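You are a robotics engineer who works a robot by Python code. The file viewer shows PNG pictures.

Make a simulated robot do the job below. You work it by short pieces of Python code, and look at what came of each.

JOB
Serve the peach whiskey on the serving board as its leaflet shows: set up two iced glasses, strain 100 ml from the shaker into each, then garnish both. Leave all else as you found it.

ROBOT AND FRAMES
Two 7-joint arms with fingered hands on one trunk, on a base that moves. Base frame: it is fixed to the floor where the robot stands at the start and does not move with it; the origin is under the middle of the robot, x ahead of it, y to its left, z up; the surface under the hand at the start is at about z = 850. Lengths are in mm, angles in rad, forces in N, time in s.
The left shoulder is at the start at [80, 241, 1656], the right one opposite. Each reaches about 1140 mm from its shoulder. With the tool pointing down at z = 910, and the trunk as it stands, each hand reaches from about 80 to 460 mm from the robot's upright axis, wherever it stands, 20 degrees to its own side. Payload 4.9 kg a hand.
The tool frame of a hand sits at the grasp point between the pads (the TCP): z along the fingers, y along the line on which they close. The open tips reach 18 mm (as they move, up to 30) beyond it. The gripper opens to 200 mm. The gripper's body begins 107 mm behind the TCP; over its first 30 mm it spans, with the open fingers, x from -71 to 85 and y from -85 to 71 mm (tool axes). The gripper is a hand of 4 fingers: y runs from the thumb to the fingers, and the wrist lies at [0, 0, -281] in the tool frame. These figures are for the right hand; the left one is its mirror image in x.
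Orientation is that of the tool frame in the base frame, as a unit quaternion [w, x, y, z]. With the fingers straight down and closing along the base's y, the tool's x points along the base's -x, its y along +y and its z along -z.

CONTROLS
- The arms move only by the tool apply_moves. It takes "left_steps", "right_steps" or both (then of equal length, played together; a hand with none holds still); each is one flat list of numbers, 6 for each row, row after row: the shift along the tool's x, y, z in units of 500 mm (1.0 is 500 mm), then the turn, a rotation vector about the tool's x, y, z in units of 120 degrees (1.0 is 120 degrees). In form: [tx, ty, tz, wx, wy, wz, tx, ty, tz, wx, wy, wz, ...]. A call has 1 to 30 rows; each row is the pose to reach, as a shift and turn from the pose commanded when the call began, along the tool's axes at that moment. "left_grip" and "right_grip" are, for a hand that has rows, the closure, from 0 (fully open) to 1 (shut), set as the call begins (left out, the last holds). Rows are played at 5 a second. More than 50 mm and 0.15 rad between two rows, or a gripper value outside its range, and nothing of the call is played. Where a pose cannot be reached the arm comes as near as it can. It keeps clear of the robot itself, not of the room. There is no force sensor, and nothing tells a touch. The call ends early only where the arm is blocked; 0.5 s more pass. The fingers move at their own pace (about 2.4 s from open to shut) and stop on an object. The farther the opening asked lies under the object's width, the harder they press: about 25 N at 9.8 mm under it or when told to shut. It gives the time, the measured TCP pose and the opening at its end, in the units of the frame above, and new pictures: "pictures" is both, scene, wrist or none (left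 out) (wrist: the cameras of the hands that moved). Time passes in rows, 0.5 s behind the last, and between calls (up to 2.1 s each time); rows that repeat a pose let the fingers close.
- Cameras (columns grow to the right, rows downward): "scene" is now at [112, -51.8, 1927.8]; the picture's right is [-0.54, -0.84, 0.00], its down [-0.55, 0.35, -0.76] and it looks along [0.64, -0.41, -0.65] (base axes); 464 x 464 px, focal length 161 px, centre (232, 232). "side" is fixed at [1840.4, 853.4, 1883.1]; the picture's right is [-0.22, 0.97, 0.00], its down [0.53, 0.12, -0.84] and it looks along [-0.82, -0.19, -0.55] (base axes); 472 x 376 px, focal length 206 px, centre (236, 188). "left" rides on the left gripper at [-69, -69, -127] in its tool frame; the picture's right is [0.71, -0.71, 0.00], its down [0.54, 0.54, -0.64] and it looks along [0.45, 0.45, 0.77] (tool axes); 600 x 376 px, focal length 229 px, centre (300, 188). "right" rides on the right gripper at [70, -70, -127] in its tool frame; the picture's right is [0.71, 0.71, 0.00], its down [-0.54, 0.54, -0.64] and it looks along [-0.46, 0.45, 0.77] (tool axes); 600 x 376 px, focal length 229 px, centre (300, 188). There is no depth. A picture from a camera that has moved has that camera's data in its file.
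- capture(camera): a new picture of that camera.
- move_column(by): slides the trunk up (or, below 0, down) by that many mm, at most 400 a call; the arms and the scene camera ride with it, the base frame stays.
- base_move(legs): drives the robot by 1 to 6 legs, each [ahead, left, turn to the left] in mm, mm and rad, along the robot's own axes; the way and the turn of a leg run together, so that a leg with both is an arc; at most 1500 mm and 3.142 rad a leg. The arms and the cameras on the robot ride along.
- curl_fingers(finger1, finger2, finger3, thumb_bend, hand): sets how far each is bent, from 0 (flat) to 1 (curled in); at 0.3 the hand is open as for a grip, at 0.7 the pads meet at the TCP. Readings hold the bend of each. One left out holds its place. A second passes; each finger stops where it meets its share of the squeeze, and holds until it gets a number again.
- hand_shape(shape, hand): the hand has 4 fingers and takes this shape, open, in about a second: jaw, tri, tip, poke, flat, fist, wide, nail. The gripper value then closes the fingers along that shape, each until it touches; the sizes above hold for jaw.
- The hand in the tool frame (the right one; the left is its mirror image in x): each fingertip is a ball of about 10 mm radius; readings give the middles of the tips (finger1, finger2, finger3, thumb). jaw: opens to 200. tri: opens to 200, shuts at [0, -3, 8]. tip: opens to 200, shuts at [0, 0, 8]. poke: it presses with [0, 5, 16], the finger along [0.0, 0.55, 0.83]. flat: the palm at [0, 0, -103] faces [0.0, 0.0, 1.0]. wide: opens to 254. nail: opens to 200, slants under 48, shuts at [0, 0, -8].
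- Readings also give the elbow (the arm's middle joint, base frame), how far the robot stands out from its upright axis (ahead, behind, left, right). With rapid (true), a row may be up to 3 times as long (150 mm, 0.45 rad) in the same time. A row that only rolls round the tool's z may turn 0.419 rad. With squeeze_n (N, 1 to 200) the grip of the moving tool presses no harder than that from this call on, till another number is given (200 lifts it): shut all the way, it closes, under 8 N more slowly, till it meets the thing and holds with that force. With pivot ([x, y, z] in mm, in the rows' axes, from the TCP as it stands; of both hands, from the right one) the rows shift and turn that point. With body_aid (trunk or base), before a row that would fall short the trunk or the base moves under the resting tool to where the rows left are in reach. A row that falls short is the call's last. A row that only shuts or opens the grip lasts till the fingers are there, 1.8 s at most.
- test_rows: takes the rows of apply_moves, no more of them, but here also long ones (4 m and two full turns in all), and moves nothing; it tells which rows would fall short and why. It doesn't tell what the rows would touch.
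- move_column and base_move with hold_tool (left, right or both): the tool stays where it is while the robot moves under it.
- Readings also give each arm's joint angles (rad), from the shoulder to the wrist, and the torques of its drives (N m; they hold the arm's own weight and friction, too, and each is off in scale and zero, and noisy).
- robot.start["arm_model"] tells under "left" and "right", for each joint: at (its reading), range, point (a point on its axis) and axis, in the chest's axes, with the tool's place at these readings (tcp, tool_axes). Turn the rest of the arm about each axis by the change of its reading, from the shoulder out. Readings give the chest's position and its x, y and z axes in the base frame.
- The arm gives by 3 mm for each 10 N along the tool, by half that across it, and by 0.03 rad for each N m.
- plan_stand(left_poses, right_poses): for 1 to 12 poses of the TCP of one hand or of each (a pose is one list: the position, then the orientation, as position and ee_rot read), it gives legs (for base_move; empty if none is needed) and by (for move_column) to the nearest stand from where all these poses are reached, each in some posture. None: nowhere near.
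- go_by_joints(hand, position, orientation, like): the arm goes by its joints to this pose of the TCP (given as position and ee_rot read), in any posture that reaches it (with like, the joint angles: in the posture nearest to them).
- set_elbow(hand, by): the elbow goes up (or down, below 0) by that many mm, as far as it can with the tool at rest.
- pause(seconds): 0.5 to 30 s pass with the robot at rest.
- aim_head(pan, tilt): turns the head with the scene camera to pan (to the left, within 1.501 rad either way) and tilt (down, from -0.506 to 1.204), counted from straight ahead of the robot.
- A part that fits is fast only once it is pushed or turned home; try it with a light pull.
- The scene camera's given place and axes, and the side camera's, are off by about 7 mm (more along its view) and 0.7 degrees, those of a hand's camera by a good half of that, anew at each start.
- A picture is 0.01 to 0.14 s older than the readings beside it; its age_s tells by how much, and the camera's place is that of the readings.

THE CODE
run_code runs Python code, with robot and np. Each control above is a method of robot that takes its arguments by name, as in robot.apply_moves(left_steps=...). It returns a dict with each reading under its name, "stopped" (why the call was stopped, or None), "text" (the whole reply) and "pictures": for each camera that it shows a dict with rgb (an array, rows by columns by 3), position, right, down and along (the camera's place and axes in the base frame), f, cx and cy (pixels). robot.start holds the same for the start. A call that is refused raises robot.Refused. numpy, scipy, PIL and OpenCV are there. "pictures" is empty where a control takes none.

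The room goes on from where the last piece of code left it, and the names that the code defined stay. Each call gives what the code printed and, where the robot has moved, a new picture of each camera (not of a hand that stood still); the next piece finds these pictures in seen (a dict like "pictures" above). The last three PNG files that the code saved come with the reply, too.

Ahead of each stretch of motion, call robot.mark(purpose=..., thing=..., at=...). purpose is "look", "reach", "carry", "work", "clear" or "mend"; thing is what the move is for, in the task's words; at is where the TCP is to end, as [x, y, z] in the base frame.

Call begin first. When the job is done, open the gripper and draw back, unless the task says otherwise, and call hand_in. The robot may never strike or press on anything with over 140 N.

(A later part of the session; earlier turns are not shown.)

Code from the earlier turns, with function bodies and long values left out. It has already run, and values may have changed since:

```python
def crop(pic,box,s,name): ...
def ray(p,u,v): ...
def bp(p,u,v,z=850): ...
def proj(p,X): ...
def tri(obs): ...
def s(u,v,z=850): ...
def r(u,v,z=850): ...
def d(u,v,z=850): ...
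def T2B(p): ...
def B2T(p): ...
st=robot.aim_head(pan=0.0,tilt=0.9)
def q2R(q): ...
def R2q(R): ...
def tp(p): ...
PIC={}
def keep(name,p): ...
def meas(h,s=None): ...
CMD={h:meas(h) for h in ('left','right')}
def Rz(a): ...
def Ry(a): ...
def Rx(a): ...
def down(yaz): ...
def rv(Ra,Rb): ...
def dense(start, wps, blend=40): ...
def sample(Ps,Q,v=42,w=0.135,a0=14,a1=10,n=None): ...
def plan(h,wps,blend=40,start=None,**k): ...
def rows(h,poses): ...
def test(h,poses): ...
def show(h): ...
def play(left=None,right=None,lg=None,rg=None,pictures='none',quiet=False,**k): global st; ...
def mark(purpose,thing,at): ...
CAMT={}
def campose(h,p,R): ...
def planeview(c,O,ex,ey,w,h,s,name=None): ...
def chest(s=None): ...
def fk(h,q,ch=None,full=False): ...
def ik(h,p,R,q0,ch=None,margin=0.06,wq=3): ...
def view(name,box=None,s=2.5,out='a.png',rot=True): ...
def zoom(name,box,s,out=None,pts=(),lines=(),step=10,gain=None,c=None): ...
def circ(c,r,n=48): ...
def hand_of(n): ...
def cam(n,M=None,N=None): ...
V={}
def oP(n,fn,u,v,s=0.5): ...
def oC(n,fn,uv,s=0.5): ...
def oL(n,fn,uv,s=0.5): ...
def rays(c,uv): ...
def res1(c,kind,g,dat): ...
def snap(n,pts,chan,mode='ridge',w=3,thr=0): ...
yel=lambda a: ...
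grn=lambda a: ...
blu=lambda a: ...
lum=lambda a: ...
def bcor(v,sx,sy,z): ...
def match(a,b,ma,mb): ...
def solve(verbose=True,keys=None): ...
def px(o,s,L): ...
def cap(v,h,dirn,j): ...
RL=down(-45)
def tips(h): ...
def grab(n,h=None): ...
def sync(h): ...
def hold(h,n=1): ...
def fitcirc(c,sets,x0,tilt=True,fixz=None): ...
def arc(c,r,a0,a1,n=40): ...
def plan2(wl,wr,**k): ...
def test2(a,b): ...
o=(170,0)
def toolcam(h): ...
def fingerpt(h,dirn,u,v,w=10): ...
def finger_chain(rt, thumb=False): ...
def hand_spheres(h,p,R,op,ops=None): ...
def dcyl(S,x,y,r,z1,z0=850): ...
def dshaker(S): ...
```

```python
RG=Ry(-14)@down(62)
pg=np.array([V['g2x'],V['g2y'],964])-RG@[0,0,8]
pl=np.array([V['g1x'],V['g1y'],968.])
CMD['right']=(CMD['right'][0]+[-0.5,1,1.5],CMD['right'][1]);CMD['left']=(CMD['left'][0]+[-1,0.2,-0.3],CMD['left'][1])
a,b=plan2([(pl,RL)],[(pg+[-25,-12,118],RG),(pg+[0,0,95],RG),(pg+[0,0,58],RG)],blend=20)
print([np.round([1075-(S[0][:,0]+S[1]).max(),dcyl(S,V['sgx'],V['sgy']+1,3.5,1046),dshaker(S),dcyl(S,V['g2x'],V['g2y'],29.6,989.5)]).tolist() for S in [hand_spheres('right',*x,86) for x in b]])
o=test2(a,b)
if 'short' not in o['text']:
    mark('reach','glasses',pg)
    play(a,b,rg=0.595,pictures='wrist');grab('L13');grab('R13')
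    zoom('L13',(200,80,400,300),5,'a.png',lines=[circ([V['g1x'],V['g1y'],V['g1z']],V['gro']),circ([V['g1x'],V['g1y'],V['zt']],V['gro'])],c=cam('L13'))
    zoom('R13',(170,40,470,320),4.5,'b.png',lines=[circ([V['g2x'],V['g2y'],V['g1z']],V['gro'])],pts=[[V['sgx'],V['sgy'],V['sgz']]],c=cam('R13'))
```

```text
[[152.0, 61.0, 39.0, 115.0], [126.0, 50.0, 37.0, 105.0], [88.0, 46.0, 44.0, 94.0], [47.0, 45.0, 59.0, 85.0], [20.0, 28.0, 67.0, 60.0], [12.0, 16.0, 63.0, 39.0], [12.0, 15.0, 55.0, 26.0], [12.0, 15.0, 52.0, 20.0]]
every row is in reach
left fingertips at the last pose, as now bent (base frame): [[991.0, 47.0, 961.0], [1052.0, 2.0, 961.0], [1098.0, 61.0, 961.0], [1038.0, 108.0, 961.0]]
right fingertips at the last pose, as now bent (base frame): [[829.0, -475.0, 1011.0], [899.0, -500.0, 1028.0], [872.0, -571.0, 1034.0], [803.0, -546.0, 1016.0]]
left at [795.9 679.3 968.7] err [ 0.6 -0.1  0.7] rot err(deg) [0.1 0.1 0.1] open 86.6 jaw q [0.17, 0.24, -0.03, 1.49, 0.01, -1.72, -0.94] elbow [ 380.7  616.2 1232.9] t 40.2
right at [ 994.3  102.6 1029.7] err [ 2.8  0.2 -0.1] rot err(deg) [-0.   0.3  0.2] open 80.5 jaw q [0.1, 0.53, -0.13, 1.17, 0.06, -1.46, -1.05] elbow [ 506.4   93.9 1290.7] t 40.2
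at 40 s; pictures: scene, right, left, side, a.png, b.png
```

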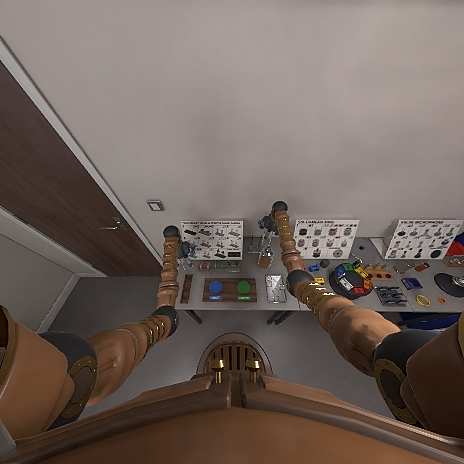

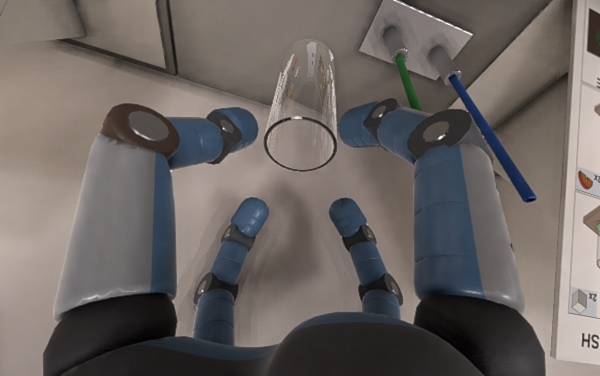

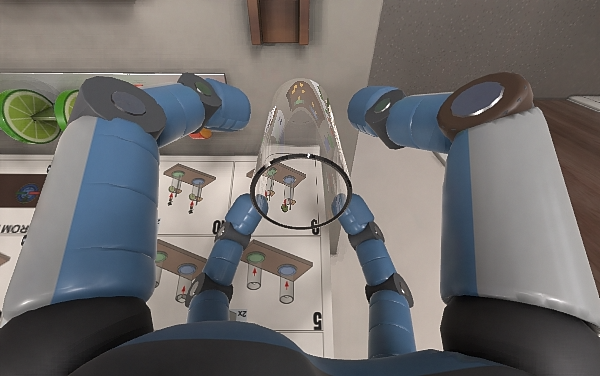

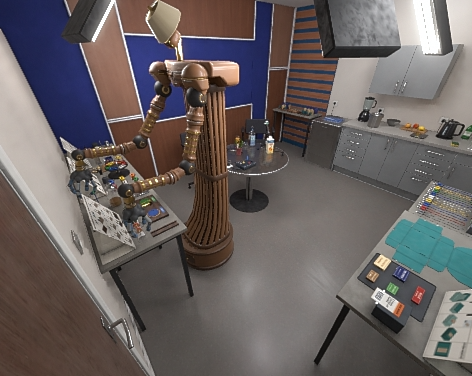

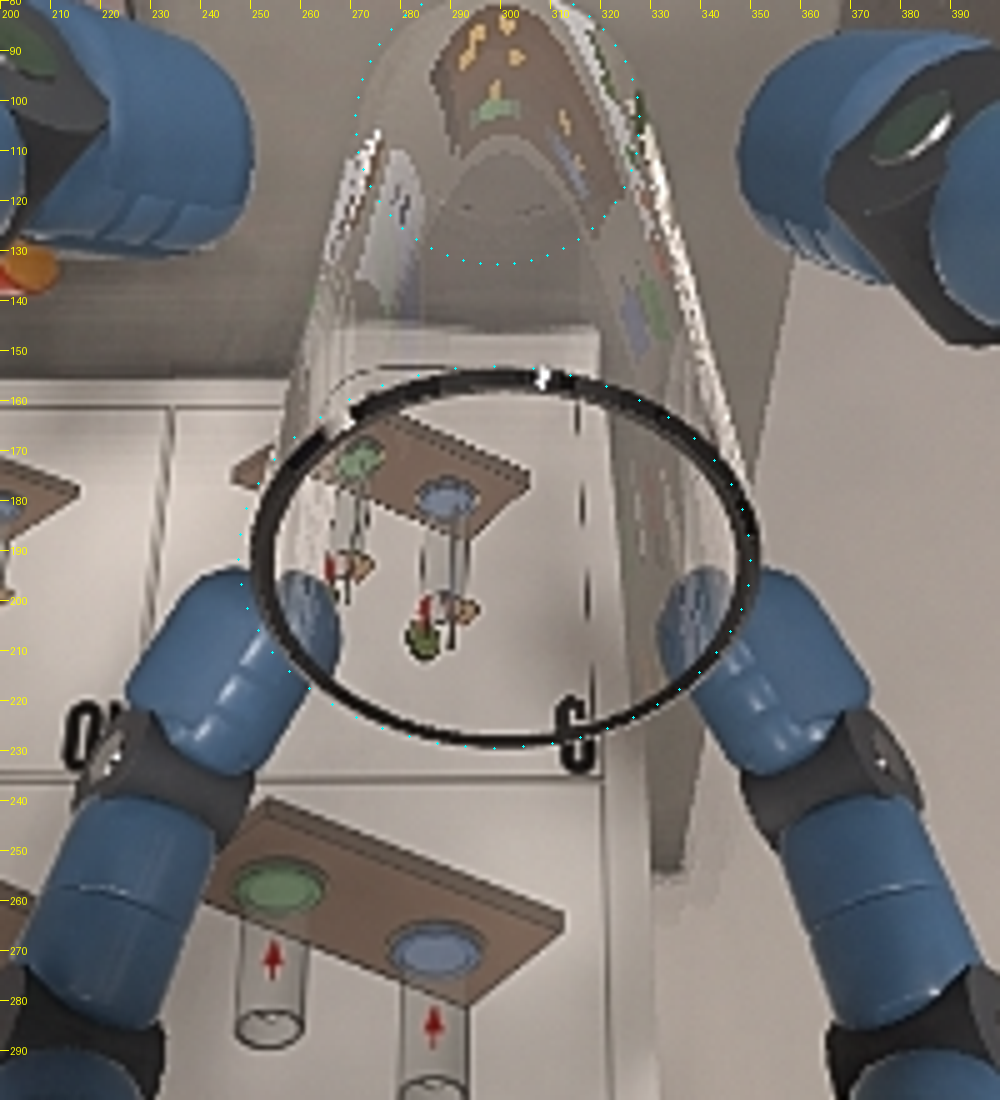

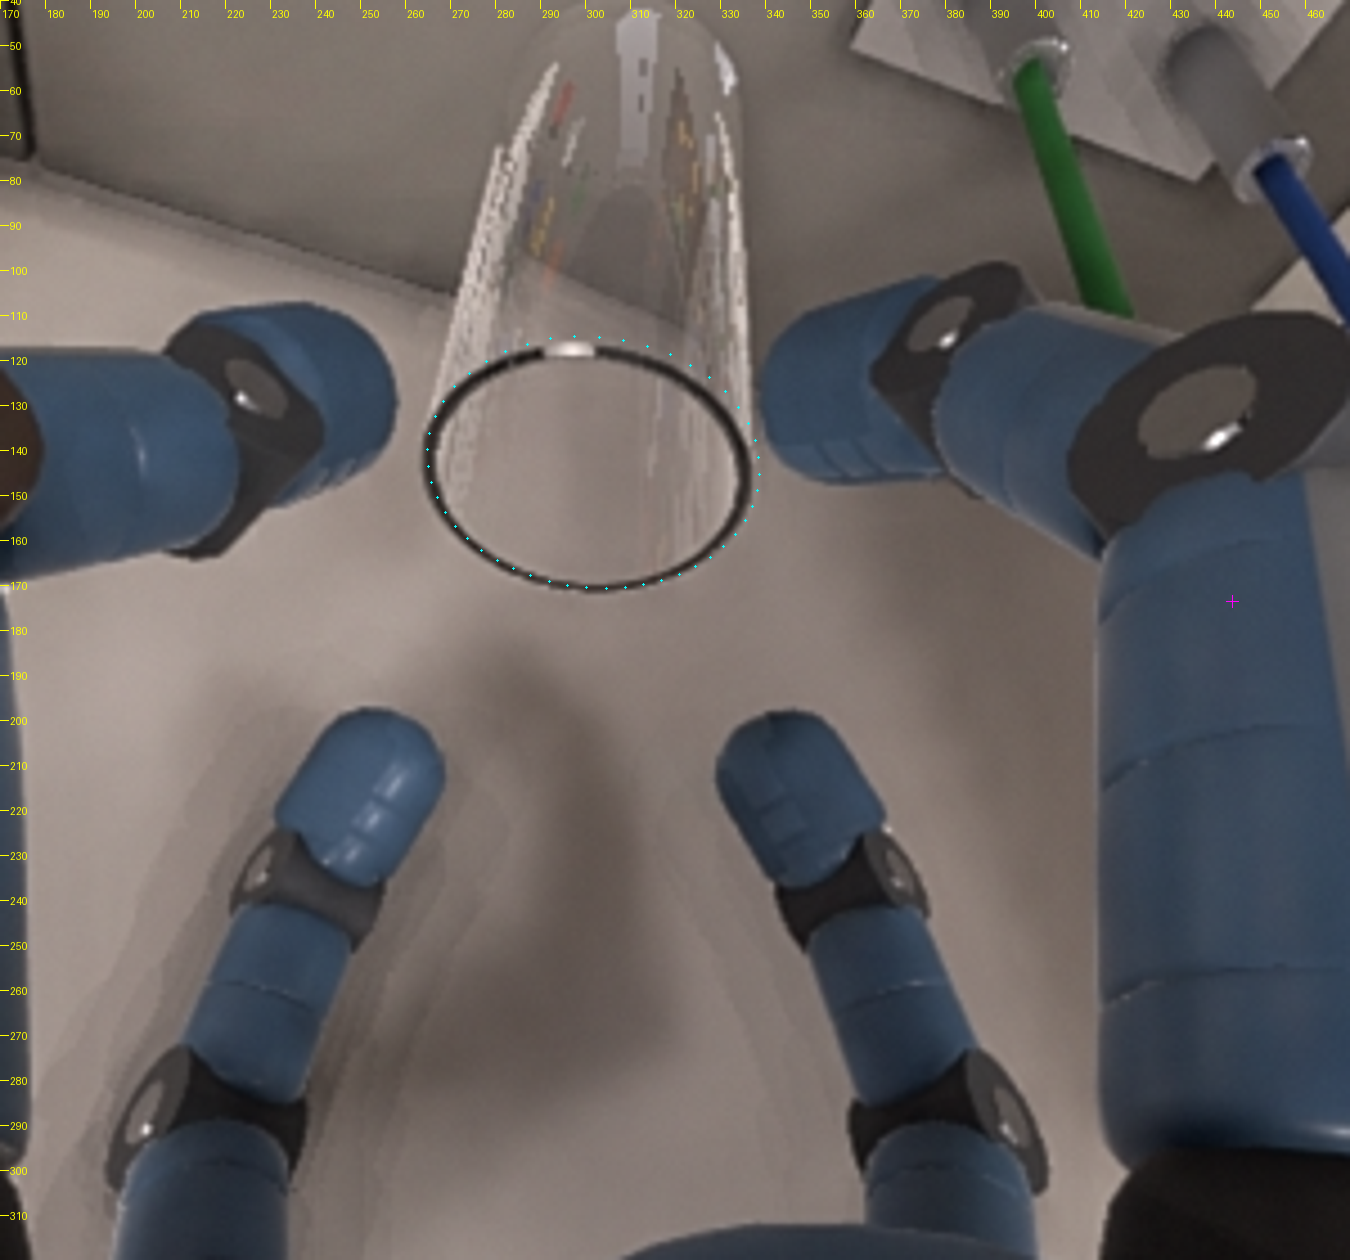

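```python
pg2=pg+[-1.5,-0.8,0]
mark('reach','glasses',pg2)
play(hold('left'),plan('right',[(pg2,RG)],a0=8,a1=5),lg=1.0,squeeze_n=12)
play(right=hold('right'),rg=1.0,squeeze_n=12,pictures='wrist');grab('R14');grab('L14');print(st['left_opening']);tips('left');tips('right')
zoom('L14',(200,60,400,280),5,'a.png',lines=[circ([V['g1x'],V['g1y'],V['g1z']],V['gro']),circ([V['g1x'],V['g1y'],V['zt']],V['gro'])],c=cam('L14'))
zoom('R14',(170,40,570,320),3.5,'b.png',lines=[circ([V['g2x'],V['g2y'],V['g1z']],V['gro']),circ([V['g2x'],V['g2y'],V['zt']],V['gro'])],pts=[[V['sgx'],V['sgy'],V['sgz']]],c=cam('R14'))
```

```text
left at [795.7 679.9 968.5] err [0.4 0.5 0.5] rot err(deg) [0.1 0.1 0.1] open 54.3 jaw q [0.17, 0.24, -0.03, 1.49, 0.01, -1.72, -0.94] elbow [ 379.5  614.3 1232.3] t 41.9
right at [990.4 101.8 970.3] err [ 0.4  0.1 -1.5] rot err(deg) [-0.   0.2  0.2] open 80.5 jaw q [0.09, 0.53, -0.13, 1.03, 0.06, -1.32, -1.05] elbow [ 505.5   93.2 1291. ] t 41.9
right at [990.2 101.6 970.2] err [ 0.3  0.  -1.6] rot err(deg) [-0.1  0.3  0.2] open 55.2 jaw q [0.09, 0.53, -0.13, 1.03, 0.06, -1.32, -1.05] elbow [ 504.5   90.5 1292.7] t 43.6
53.7
left tips tool [[-36.6, 0.0, 7.9], [0.0, 38.2, 7.9], [36.7, 0.6, 7.6], [0.3, -35.3, 7.5]] bend [0.59, 0.59, 0.59, 0.59]
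right tips tool [[36.1, 0.0, 8.2], [0.2, 36.5, 8.0], [-39.2, 0.4, 7.5], [1.2, -36.5, 8.2]] bend [0.6, 0.59, 0.58, 0.59]
at 44 s; pictures: scene, right, left, side, a.png, b.png
```

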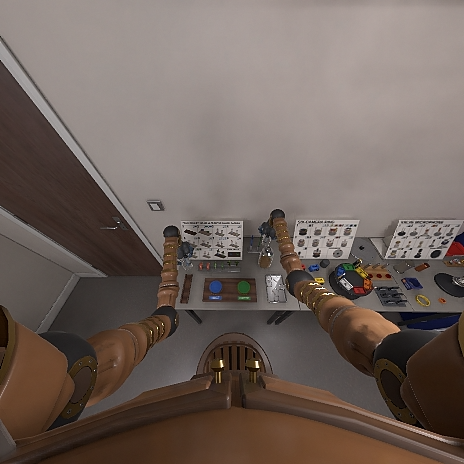

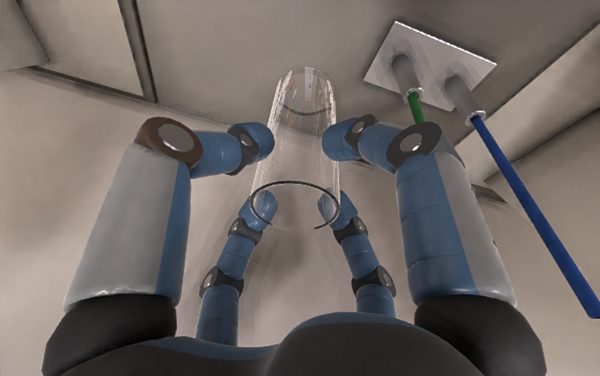

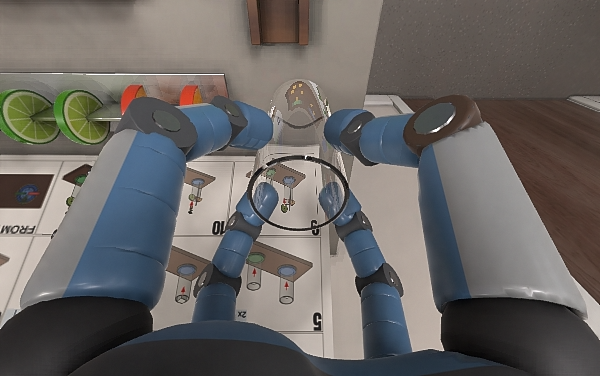

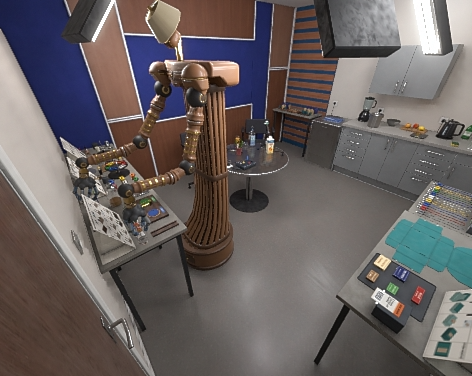

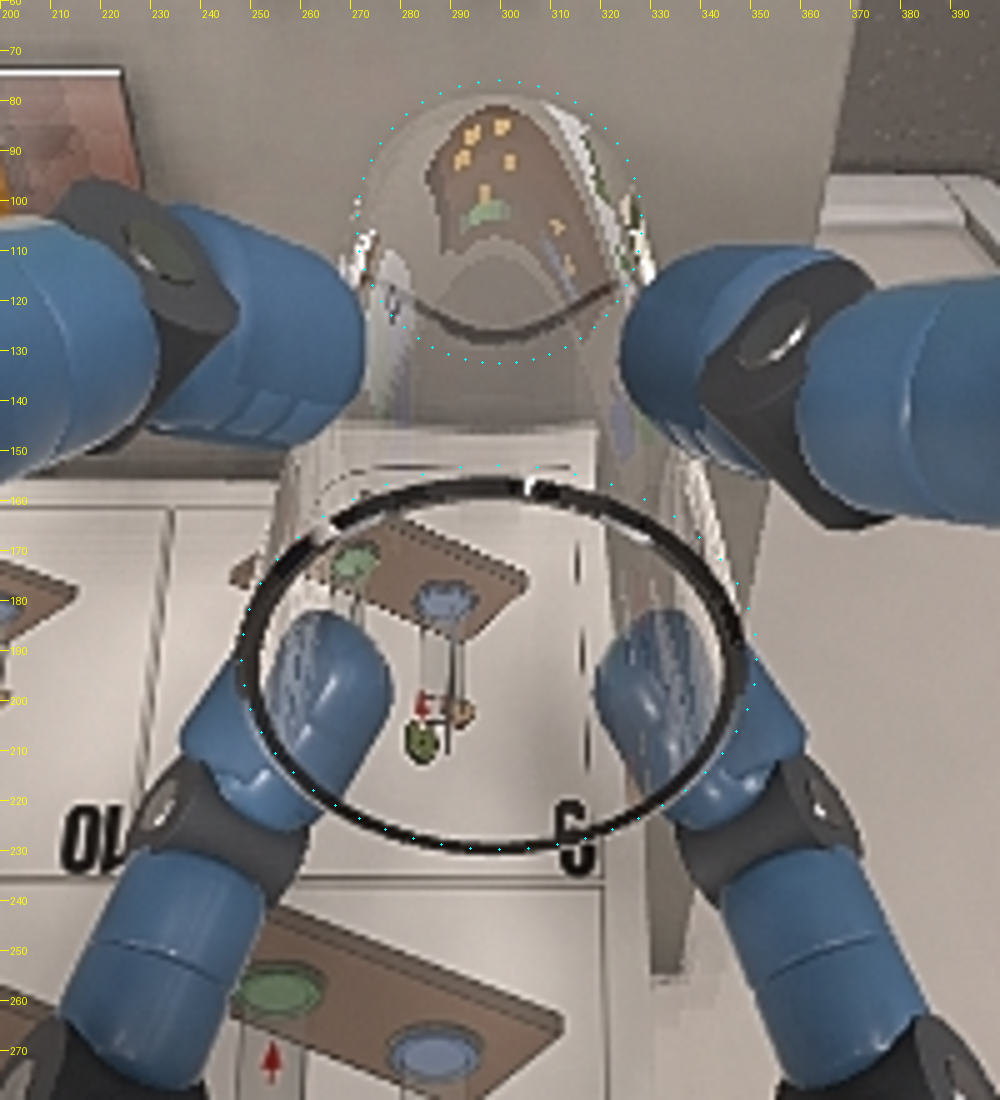

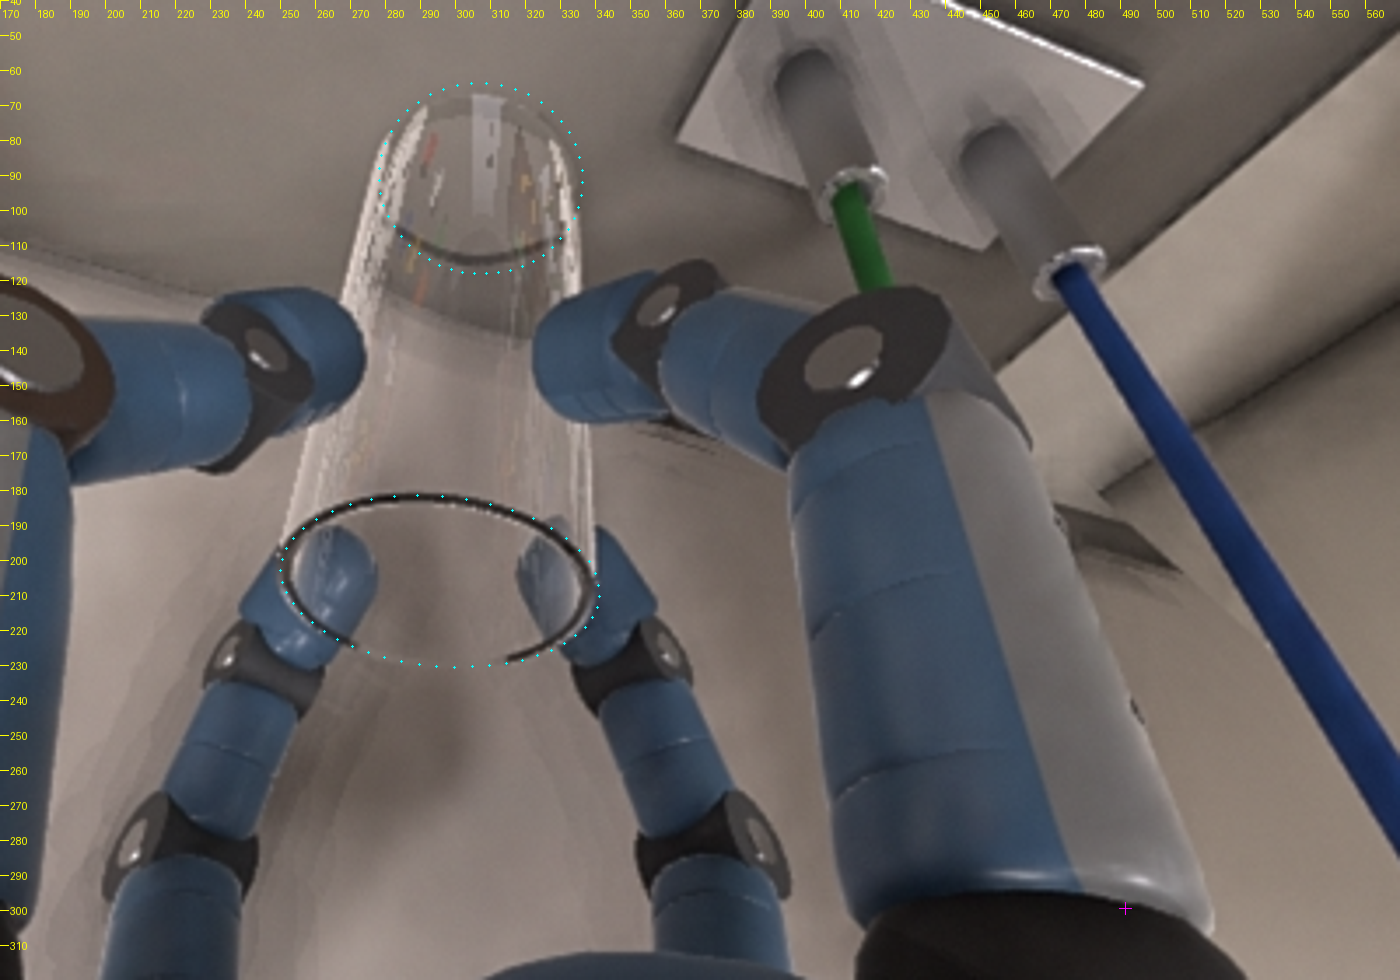

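```python
GL=meas('left')[0].copy();GR=meas('right')[0].copy()
pl0=CMD['left'][0];pr0=CMD['right'][0]
pl=np.array([645.8,470.3,1005.]);pr=np.array([655,130,1030.])
a,b=plan2([(pl0+[0,0,50],RL),(np.array([700,660,1030.]),RL),(pl+[0,15,25],RL),(pl,RL)],
          [(pr0+[0,-3,115],RG),(np.array([900,25,1090.]),RG),(np.array([740,20,1070.]),RG),(pr,RG)],blend=30,v=38,a0=9,a1=8)
print([np.round([1075-(S[0][:,0]+S[1]).max(),dcyl(S,V['sgx'],V['sgy']+1,3.5,1046),dshaker(S),np.hypot(*(x[0][:2]-[V['sx'],V['sy']]))-76]).tolist() for x,S in [(x,hand_spheres('right',*x,56)) for x in b]])
o=test2(a,b)
if 'short' not in o['text']:
    mark('carry','glasses',pl)
    play(a,b,pictures='wrist');grab('L15');grab('R15')
    zoom('L15',(230,40,370,240),6,'a.png',lines=[circ([645.8,470.3,877.5],V['cri']),circ(meas('left')[0]-GL+[V['g1x'],V['g1y'],V['zt']],V['gro'])],c=cam('L15'))
```

```text
[[21.0, 18.0, 37.0, 89.0], [21.0, 18.0, 42.0, 89.0], [21.0, 19.0, 55.0, 89.0], [21.0, 25.0, 73.0, 90.0], [34.0, 48.0, 81.0, 80.0], [62.0, 70.0, 70.0, 65.0], [91.0, 80.0, 69.0, 57.0], [124.0, 94.0, 72.0, 51.0], [160.0, 107.0, 74.0, 42.0], [196.0, 128.0, 65.0, 42.0], [232.0, 154.0, 66.0, 53.0], [268.0, 179.0, 74.0, 66.0], [294.0, 192.0, 75.0, 68.0], [315.0, 204.0, 80.0, 71.0], [331.0, 215.0, 89.0, 79.0], [344.0, 220.0, 91.0, 88.0], [352.0, 224.0, 93.0, 95.0], [356.0, 226.0, 94.0, 98.0]]
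every row is in reach
left fingertips at the last pose, as now bent (base frame): [[762.0, -26.0, 997.0], [804.0, -59.0, 997.0], [836.0, -17.0, 997.0], [794.0, 14.0, 997.0]]
right fingertips at the last pose, as now bent (base frame): [[586.0, -265.0, 1015.0], [633.0, -281.0, 1027.0], [615.0, -332.0, 1031.0], [567.0, -313.0, 1018.0]]
left at [ 647.   469.1 1005.6] err [ 1.2 -1.2  0.6] rot err(deg) [0.1 0.1 0.1] open 53.7 jaw q [-0.05, -0.06, -0.24, 1.92, -0.02, -1.86, -0.51] elbow [ 252.1  581.  1208.7] t 48.0
right at [ 655.7  129.7 1031.7] err [ 0.7 -0.3  1.7] rot err(deg) [-0.   0.3  0.2] open 54.9 jaw q [0.18, -0.23, -0.19, 2.13, -0.04, -1.65, -1.09] elbow [ 182.2  129.5 1210.9] t 48.0
at 48 s; pictures: scene, right, left, side, a.png
```

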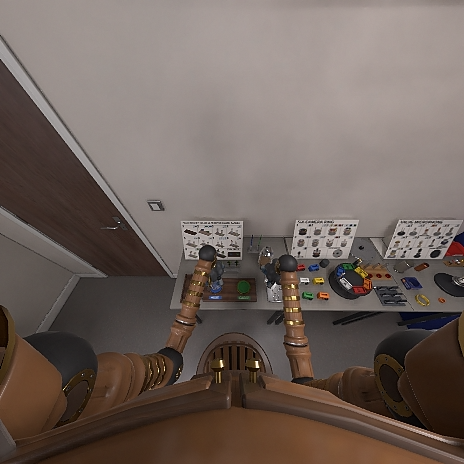

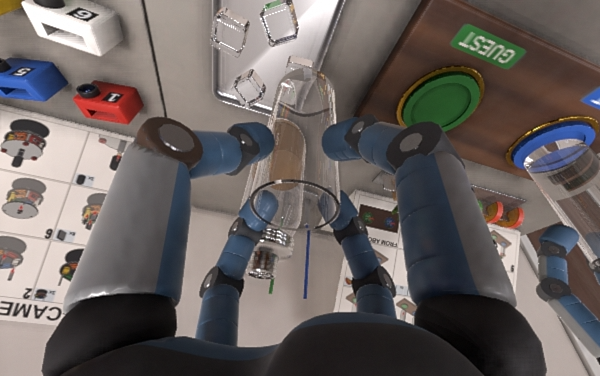

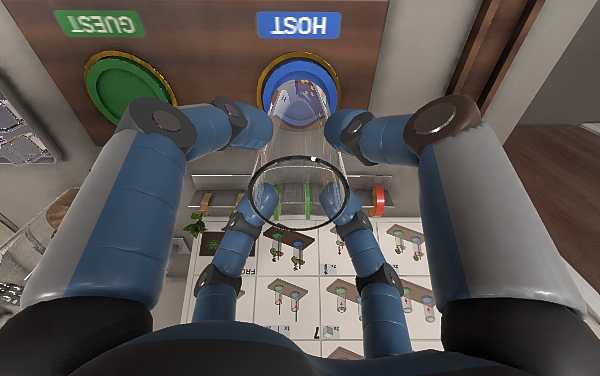

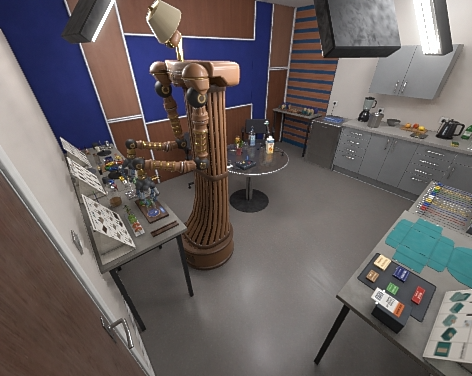

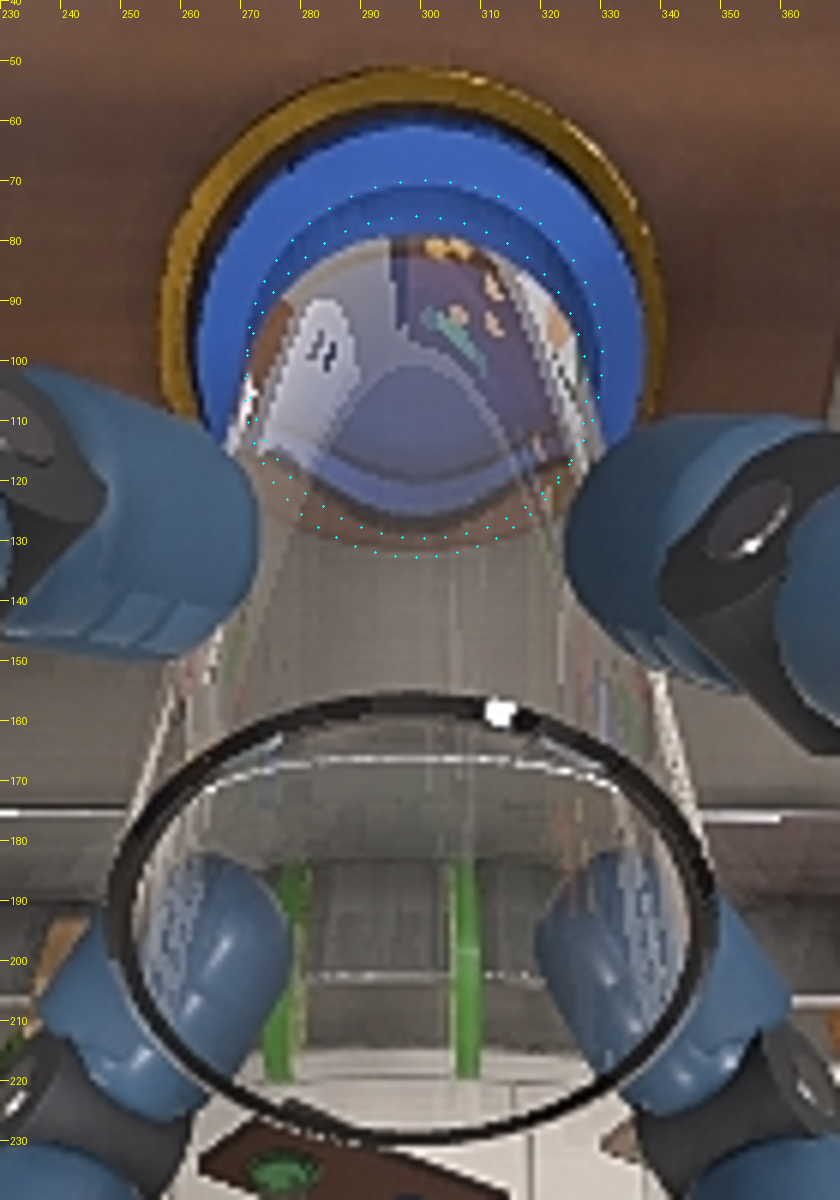

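```python
gb=meas('left')[0]-GL+[V['g1x'],V['g1y'],V['zt']];print(gb)
zoom('R15',(495,105,600,260),8,'a.png',lines=[circ([645.8,470.3,877.5],V['cr']),circ(gb,V['gro']),circ(gb+[0,0,40],V['gro']),circ(gb+[0,0,80],V['gro'])],c=cam('R15'))
zoom('R15',(200,0,400,310),4.5,'b.png',lines=[circ(meas('right')[0]-GR+[V['g2x'],V['g2y'],z],V['gro']) for z in (V['zt'],V['g1z'])],c=cam('R15'))
```

```text
[646.7 468.8 887.7]
at 48 s; pictures: a.png, b.png
```

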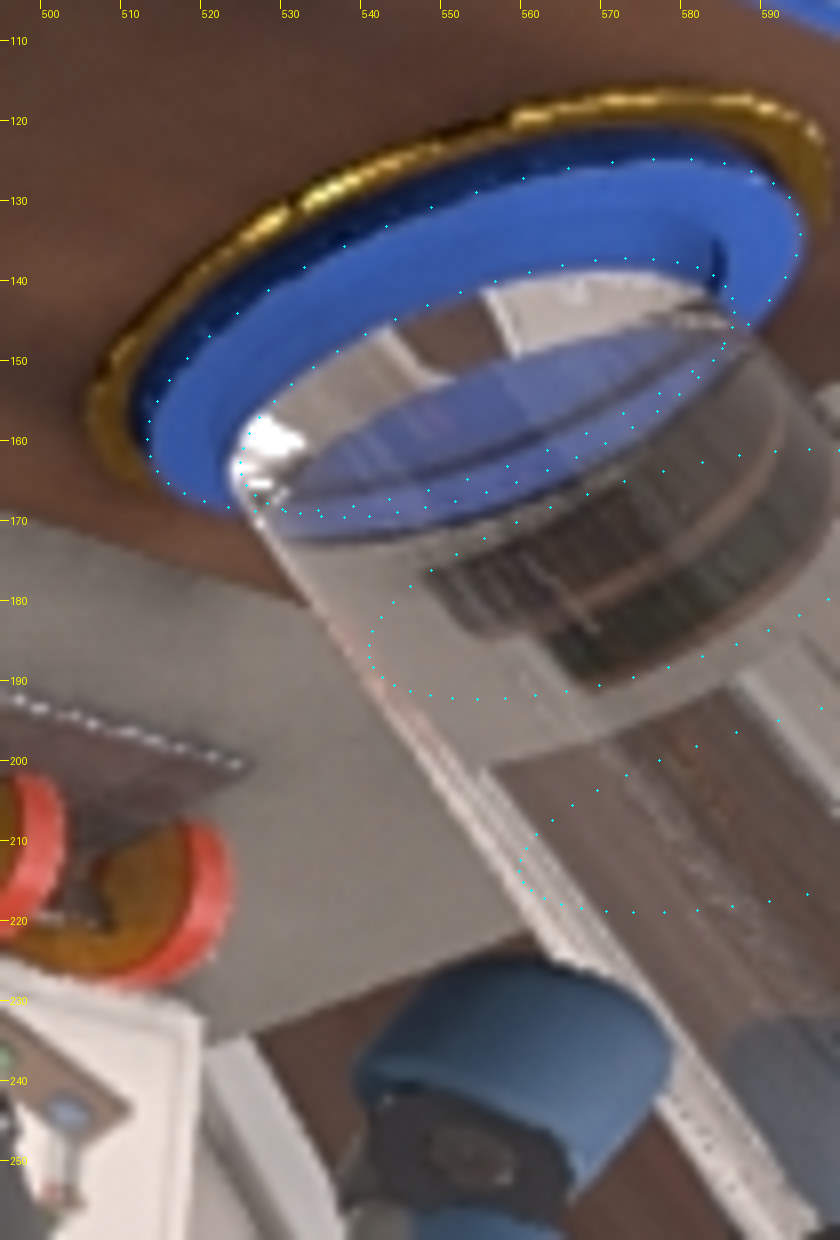

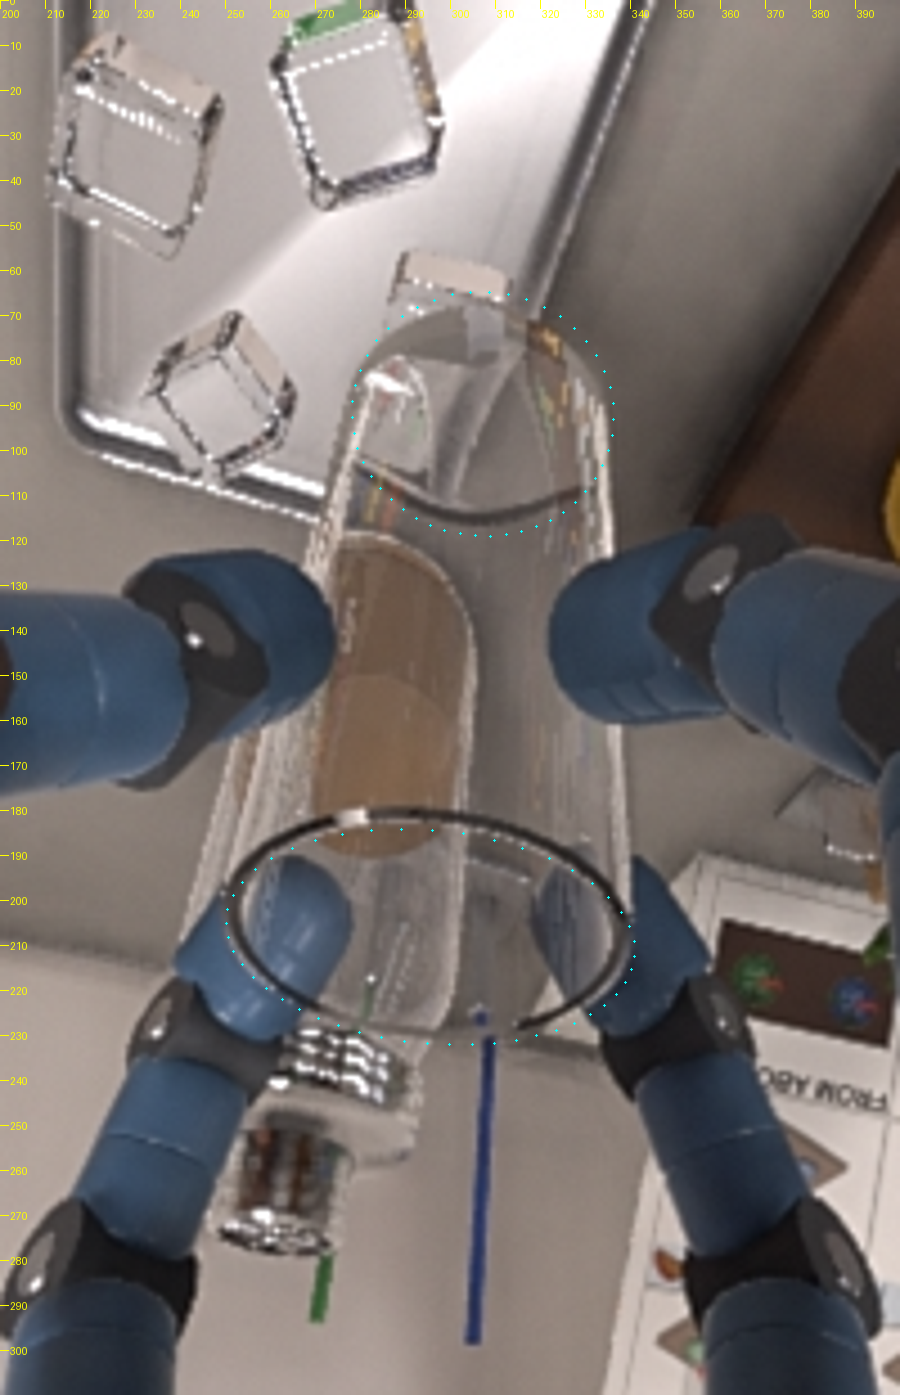

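```python
for n in ('L12','L13','L14','L15','R12','R13','R14','R15'):
    h=hand_of(n);p,R=meas(h,PIC[n]['st']);c=PIC[n];A=R.T@np.stack([c['right'],c['down'],c['along']],1)
    print(n,R.T@(c['position']-p)-CAMT[h][0],np.degrees(rv(CAMT[h][1],A)).round(2).tolist())
p=CMD['left'][0]+[-1.8,1.3,0]
mark('carry','glass on the blue coaster',p+[0,0,-14.5])
play(left=plan('left',[(p+[0,0,-4],RL),(p+[0,0,-14.5],RL)],blend=3,a0=4,a1=2),pictures='wrist');grab('L16');grab('R16')
gb=meas('left')[0]-GL+[V['g1x'],V['g1y'],V['zt']];print(gb)
zoom('R16',(495,105,600,210),8,'a.png')
zoom('L16',(230,40,370,160),7,'b.png')
```

```text
L12 [-1.  -0.1  0.1] [-0.07, -0.16, -0.03]
L13 [-0.6 -1.2 -0.6] [0.01, -0.04, -0.13]
L14 [-0.6  0.  -0.2] [0.03, -0.07, 0.02]
L15 [-0.  -0.5  0.7] [-0.01, -0.09, -0.13]
R12 [1.2 0.7 1.5] [-0.02, -0.2, 0.18]
R13 [ 2.6 -1.2 -0.3] [0.02, -0.11, -0.0]
R14 [-0.   0.  -0.2] [0.05, 0.07, 0.07]
R15 [ 1.5 -0.8  0.7] [-0.14, -0.1, 0.09]
left at [644.9 471.4 993.1] err [ 0.9 -0.2  2.6] rot err(deg) [0.2 0.2 0.1] open 53.8 jaw q [-0.05, -0.07, -0.24, 1.9, -0.02, -1.83, -0.52] elbow [ 249.2  580.1 1208.1] t 49.1
[644.5 471.1 875.2]
at 49 s; pictures: scene, left, side, a.png, b.png
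```

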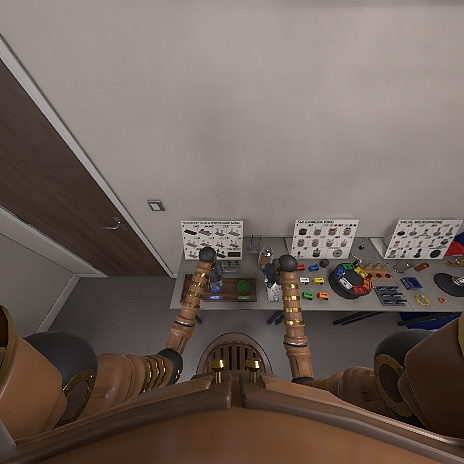

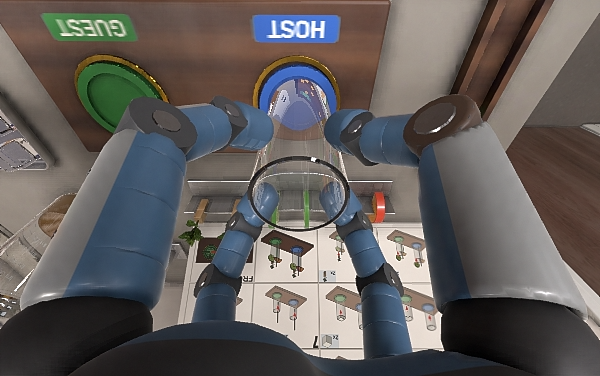

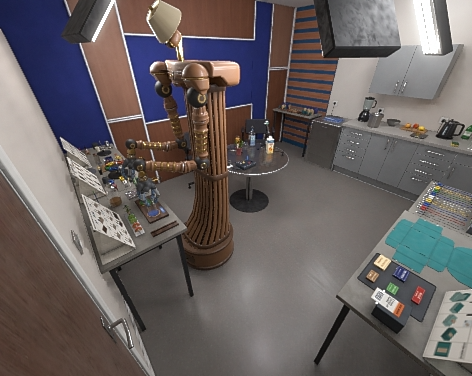

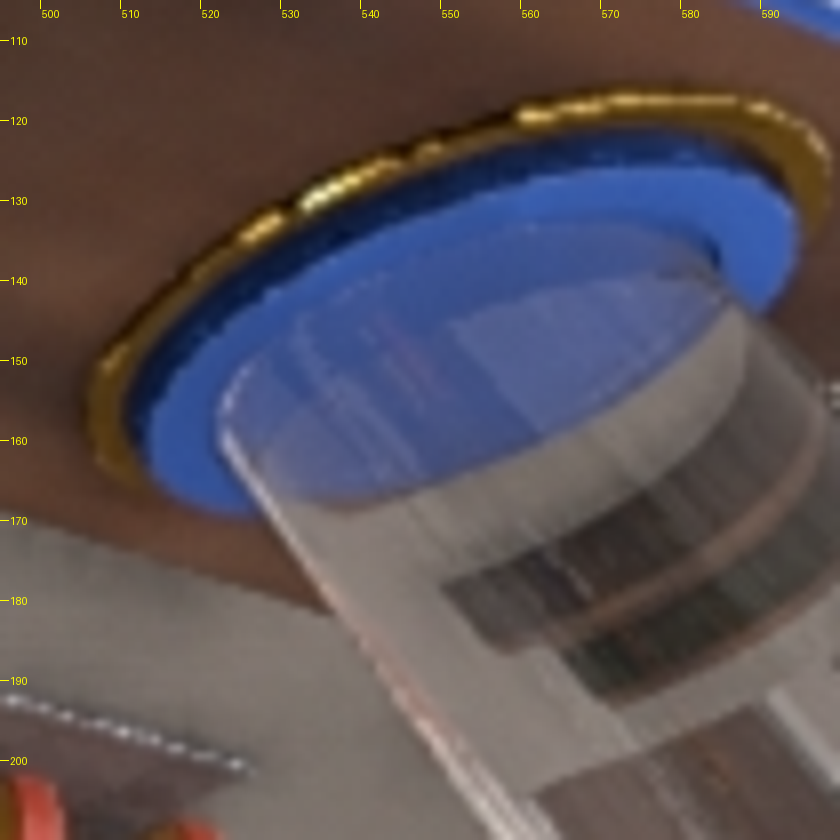

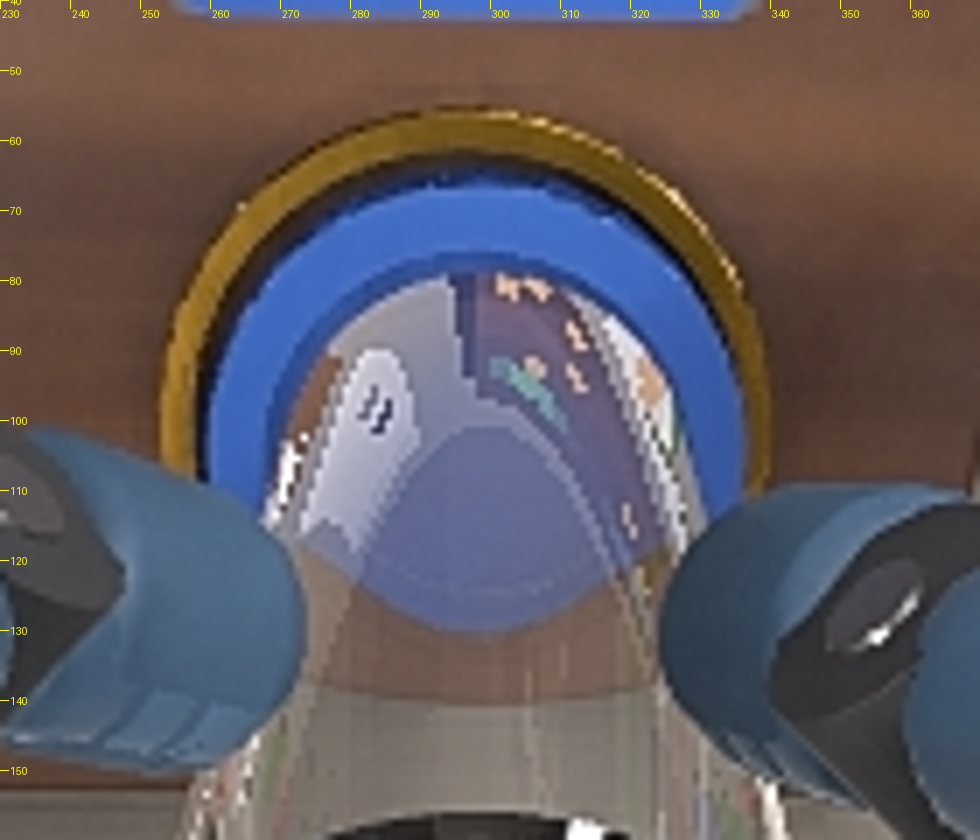

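```python
# average the two noisy readings of a hand camera's place from now on
def grab(n,h=None):
    h=h or hand_of(n);c=st['pictures'].get(h) or robot.capture(camera=h)['pictures'][h]
    keep(n,c);PIC[n]['st']={k:v for k,v in st.items() if k!='pictures'};return PIC[n]
p0=CMD['left'][0]
pw=np.array([565,685,1010.]);RW=Rz(-68)@Ry(-25)@down(-45)
c=campose('left',pw,RW);print(c['position'],proj(c,[[646,470,880],[646,470,990],[644,290,880],[644,290,990]]))
pr=GR+[644.2-V['g2x'],289.6-V['g2y'],887-V['zt']]
b=plan('right',[(pr+[0,-25,22],RG),(pr,RG)],blend=20,v=30,a0=8,a1=6)
a=plan('left',[(p0+[0,0,62],RL),(np.array([620,560,1062.]),Rz(-25)@Ry(-8)@down(-45)),(pw,RW)],blend=30)
b=hold('right',4)+b;print(len(a),len(b));o=test2(a,b)
if 'short' not in o['text']:
    mark('clear','glass on the blue coaster',pw)
    play(left=hold('left'),lg=0.55)
    mark('carry','glass for the green coaster',pr)
    play(a,b,lg=0.3,pictures='wrist');grab('L17');grab('R17')
    gb=meas('right')[0]-GR+[V['g2x'],V['g2y'],V['zt']];print(gb)
    zoom('R17',(240,20,380,160),7,'a.png',lines=[circ([644.2,289.6,877],V['cri']),circ(gb,V['gro'])],c=cam('R17'))
    zoom('L17',(240,120,360,280),7,'b.png',lines=[circ([644.2,289.6,877],V['cr']),circ(gb,V['gro']),circ([645.8,470.3,1014],V['gro'])],c=cam('L17'))
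```

```text
[ 512.6  816.5 1082.8] [[296.7 173.6]
 [296.4 232.5]
 [270.  205.5]
 [267.4 250.4]]
14 14
every row is in reach
left fingertips at the last pose, as now bent (base frame): [[846.0, 224.0, 993.0], [832.0, 179.0, 1016.0], [883.0, 165.0, 1015.0], [895.0, 211.0, 993.0]]
right fingertips at the last pose, as now bent (base frame): [[671.0, -130.0, 991.0], [719.0, -147.0, 1003.0], [701.0, -197.0, 1007.0], [652.0, -178.0, 995.0]]
left at [644.5 471.1 990.2] err [ 0.5 -0.5 -0.3] rot err(deg) [0.2 0.2 0.1] open 88.9 jaw q [-0.05, -0.07, -0.24, 1.89, -0.02, -1.83, -0.52] elbow [ 248.8  578.6 1207.6] t 50.6
left at [ 564.7  683.3 1011.5] err [-0.3 -1.7  1.5] rot err(deg) [ 0.2 -0.1  0.2] open 139.0 jaw q [0.16, -0.26, 0.36, 2.05, 0.54, -1.82, -2.36] elbow [ 157.7  592.1 1210.1] t 54.6
right at [ 640.5  290.7 1006. ] err [-0.6  1.9 -0.6] rot err(deg) [-0.   0.2  0.2] open 54.7 jaw q [0.02, -0.19, -0.44, 2.01, -0.18, -1.62, -0.7] elbow [ 193.5  127.2 1208.3] t 54.6
[643.6 291.5 886.4]
at 55 s; pictures: scene, right, left, side, a.png, b.png
```

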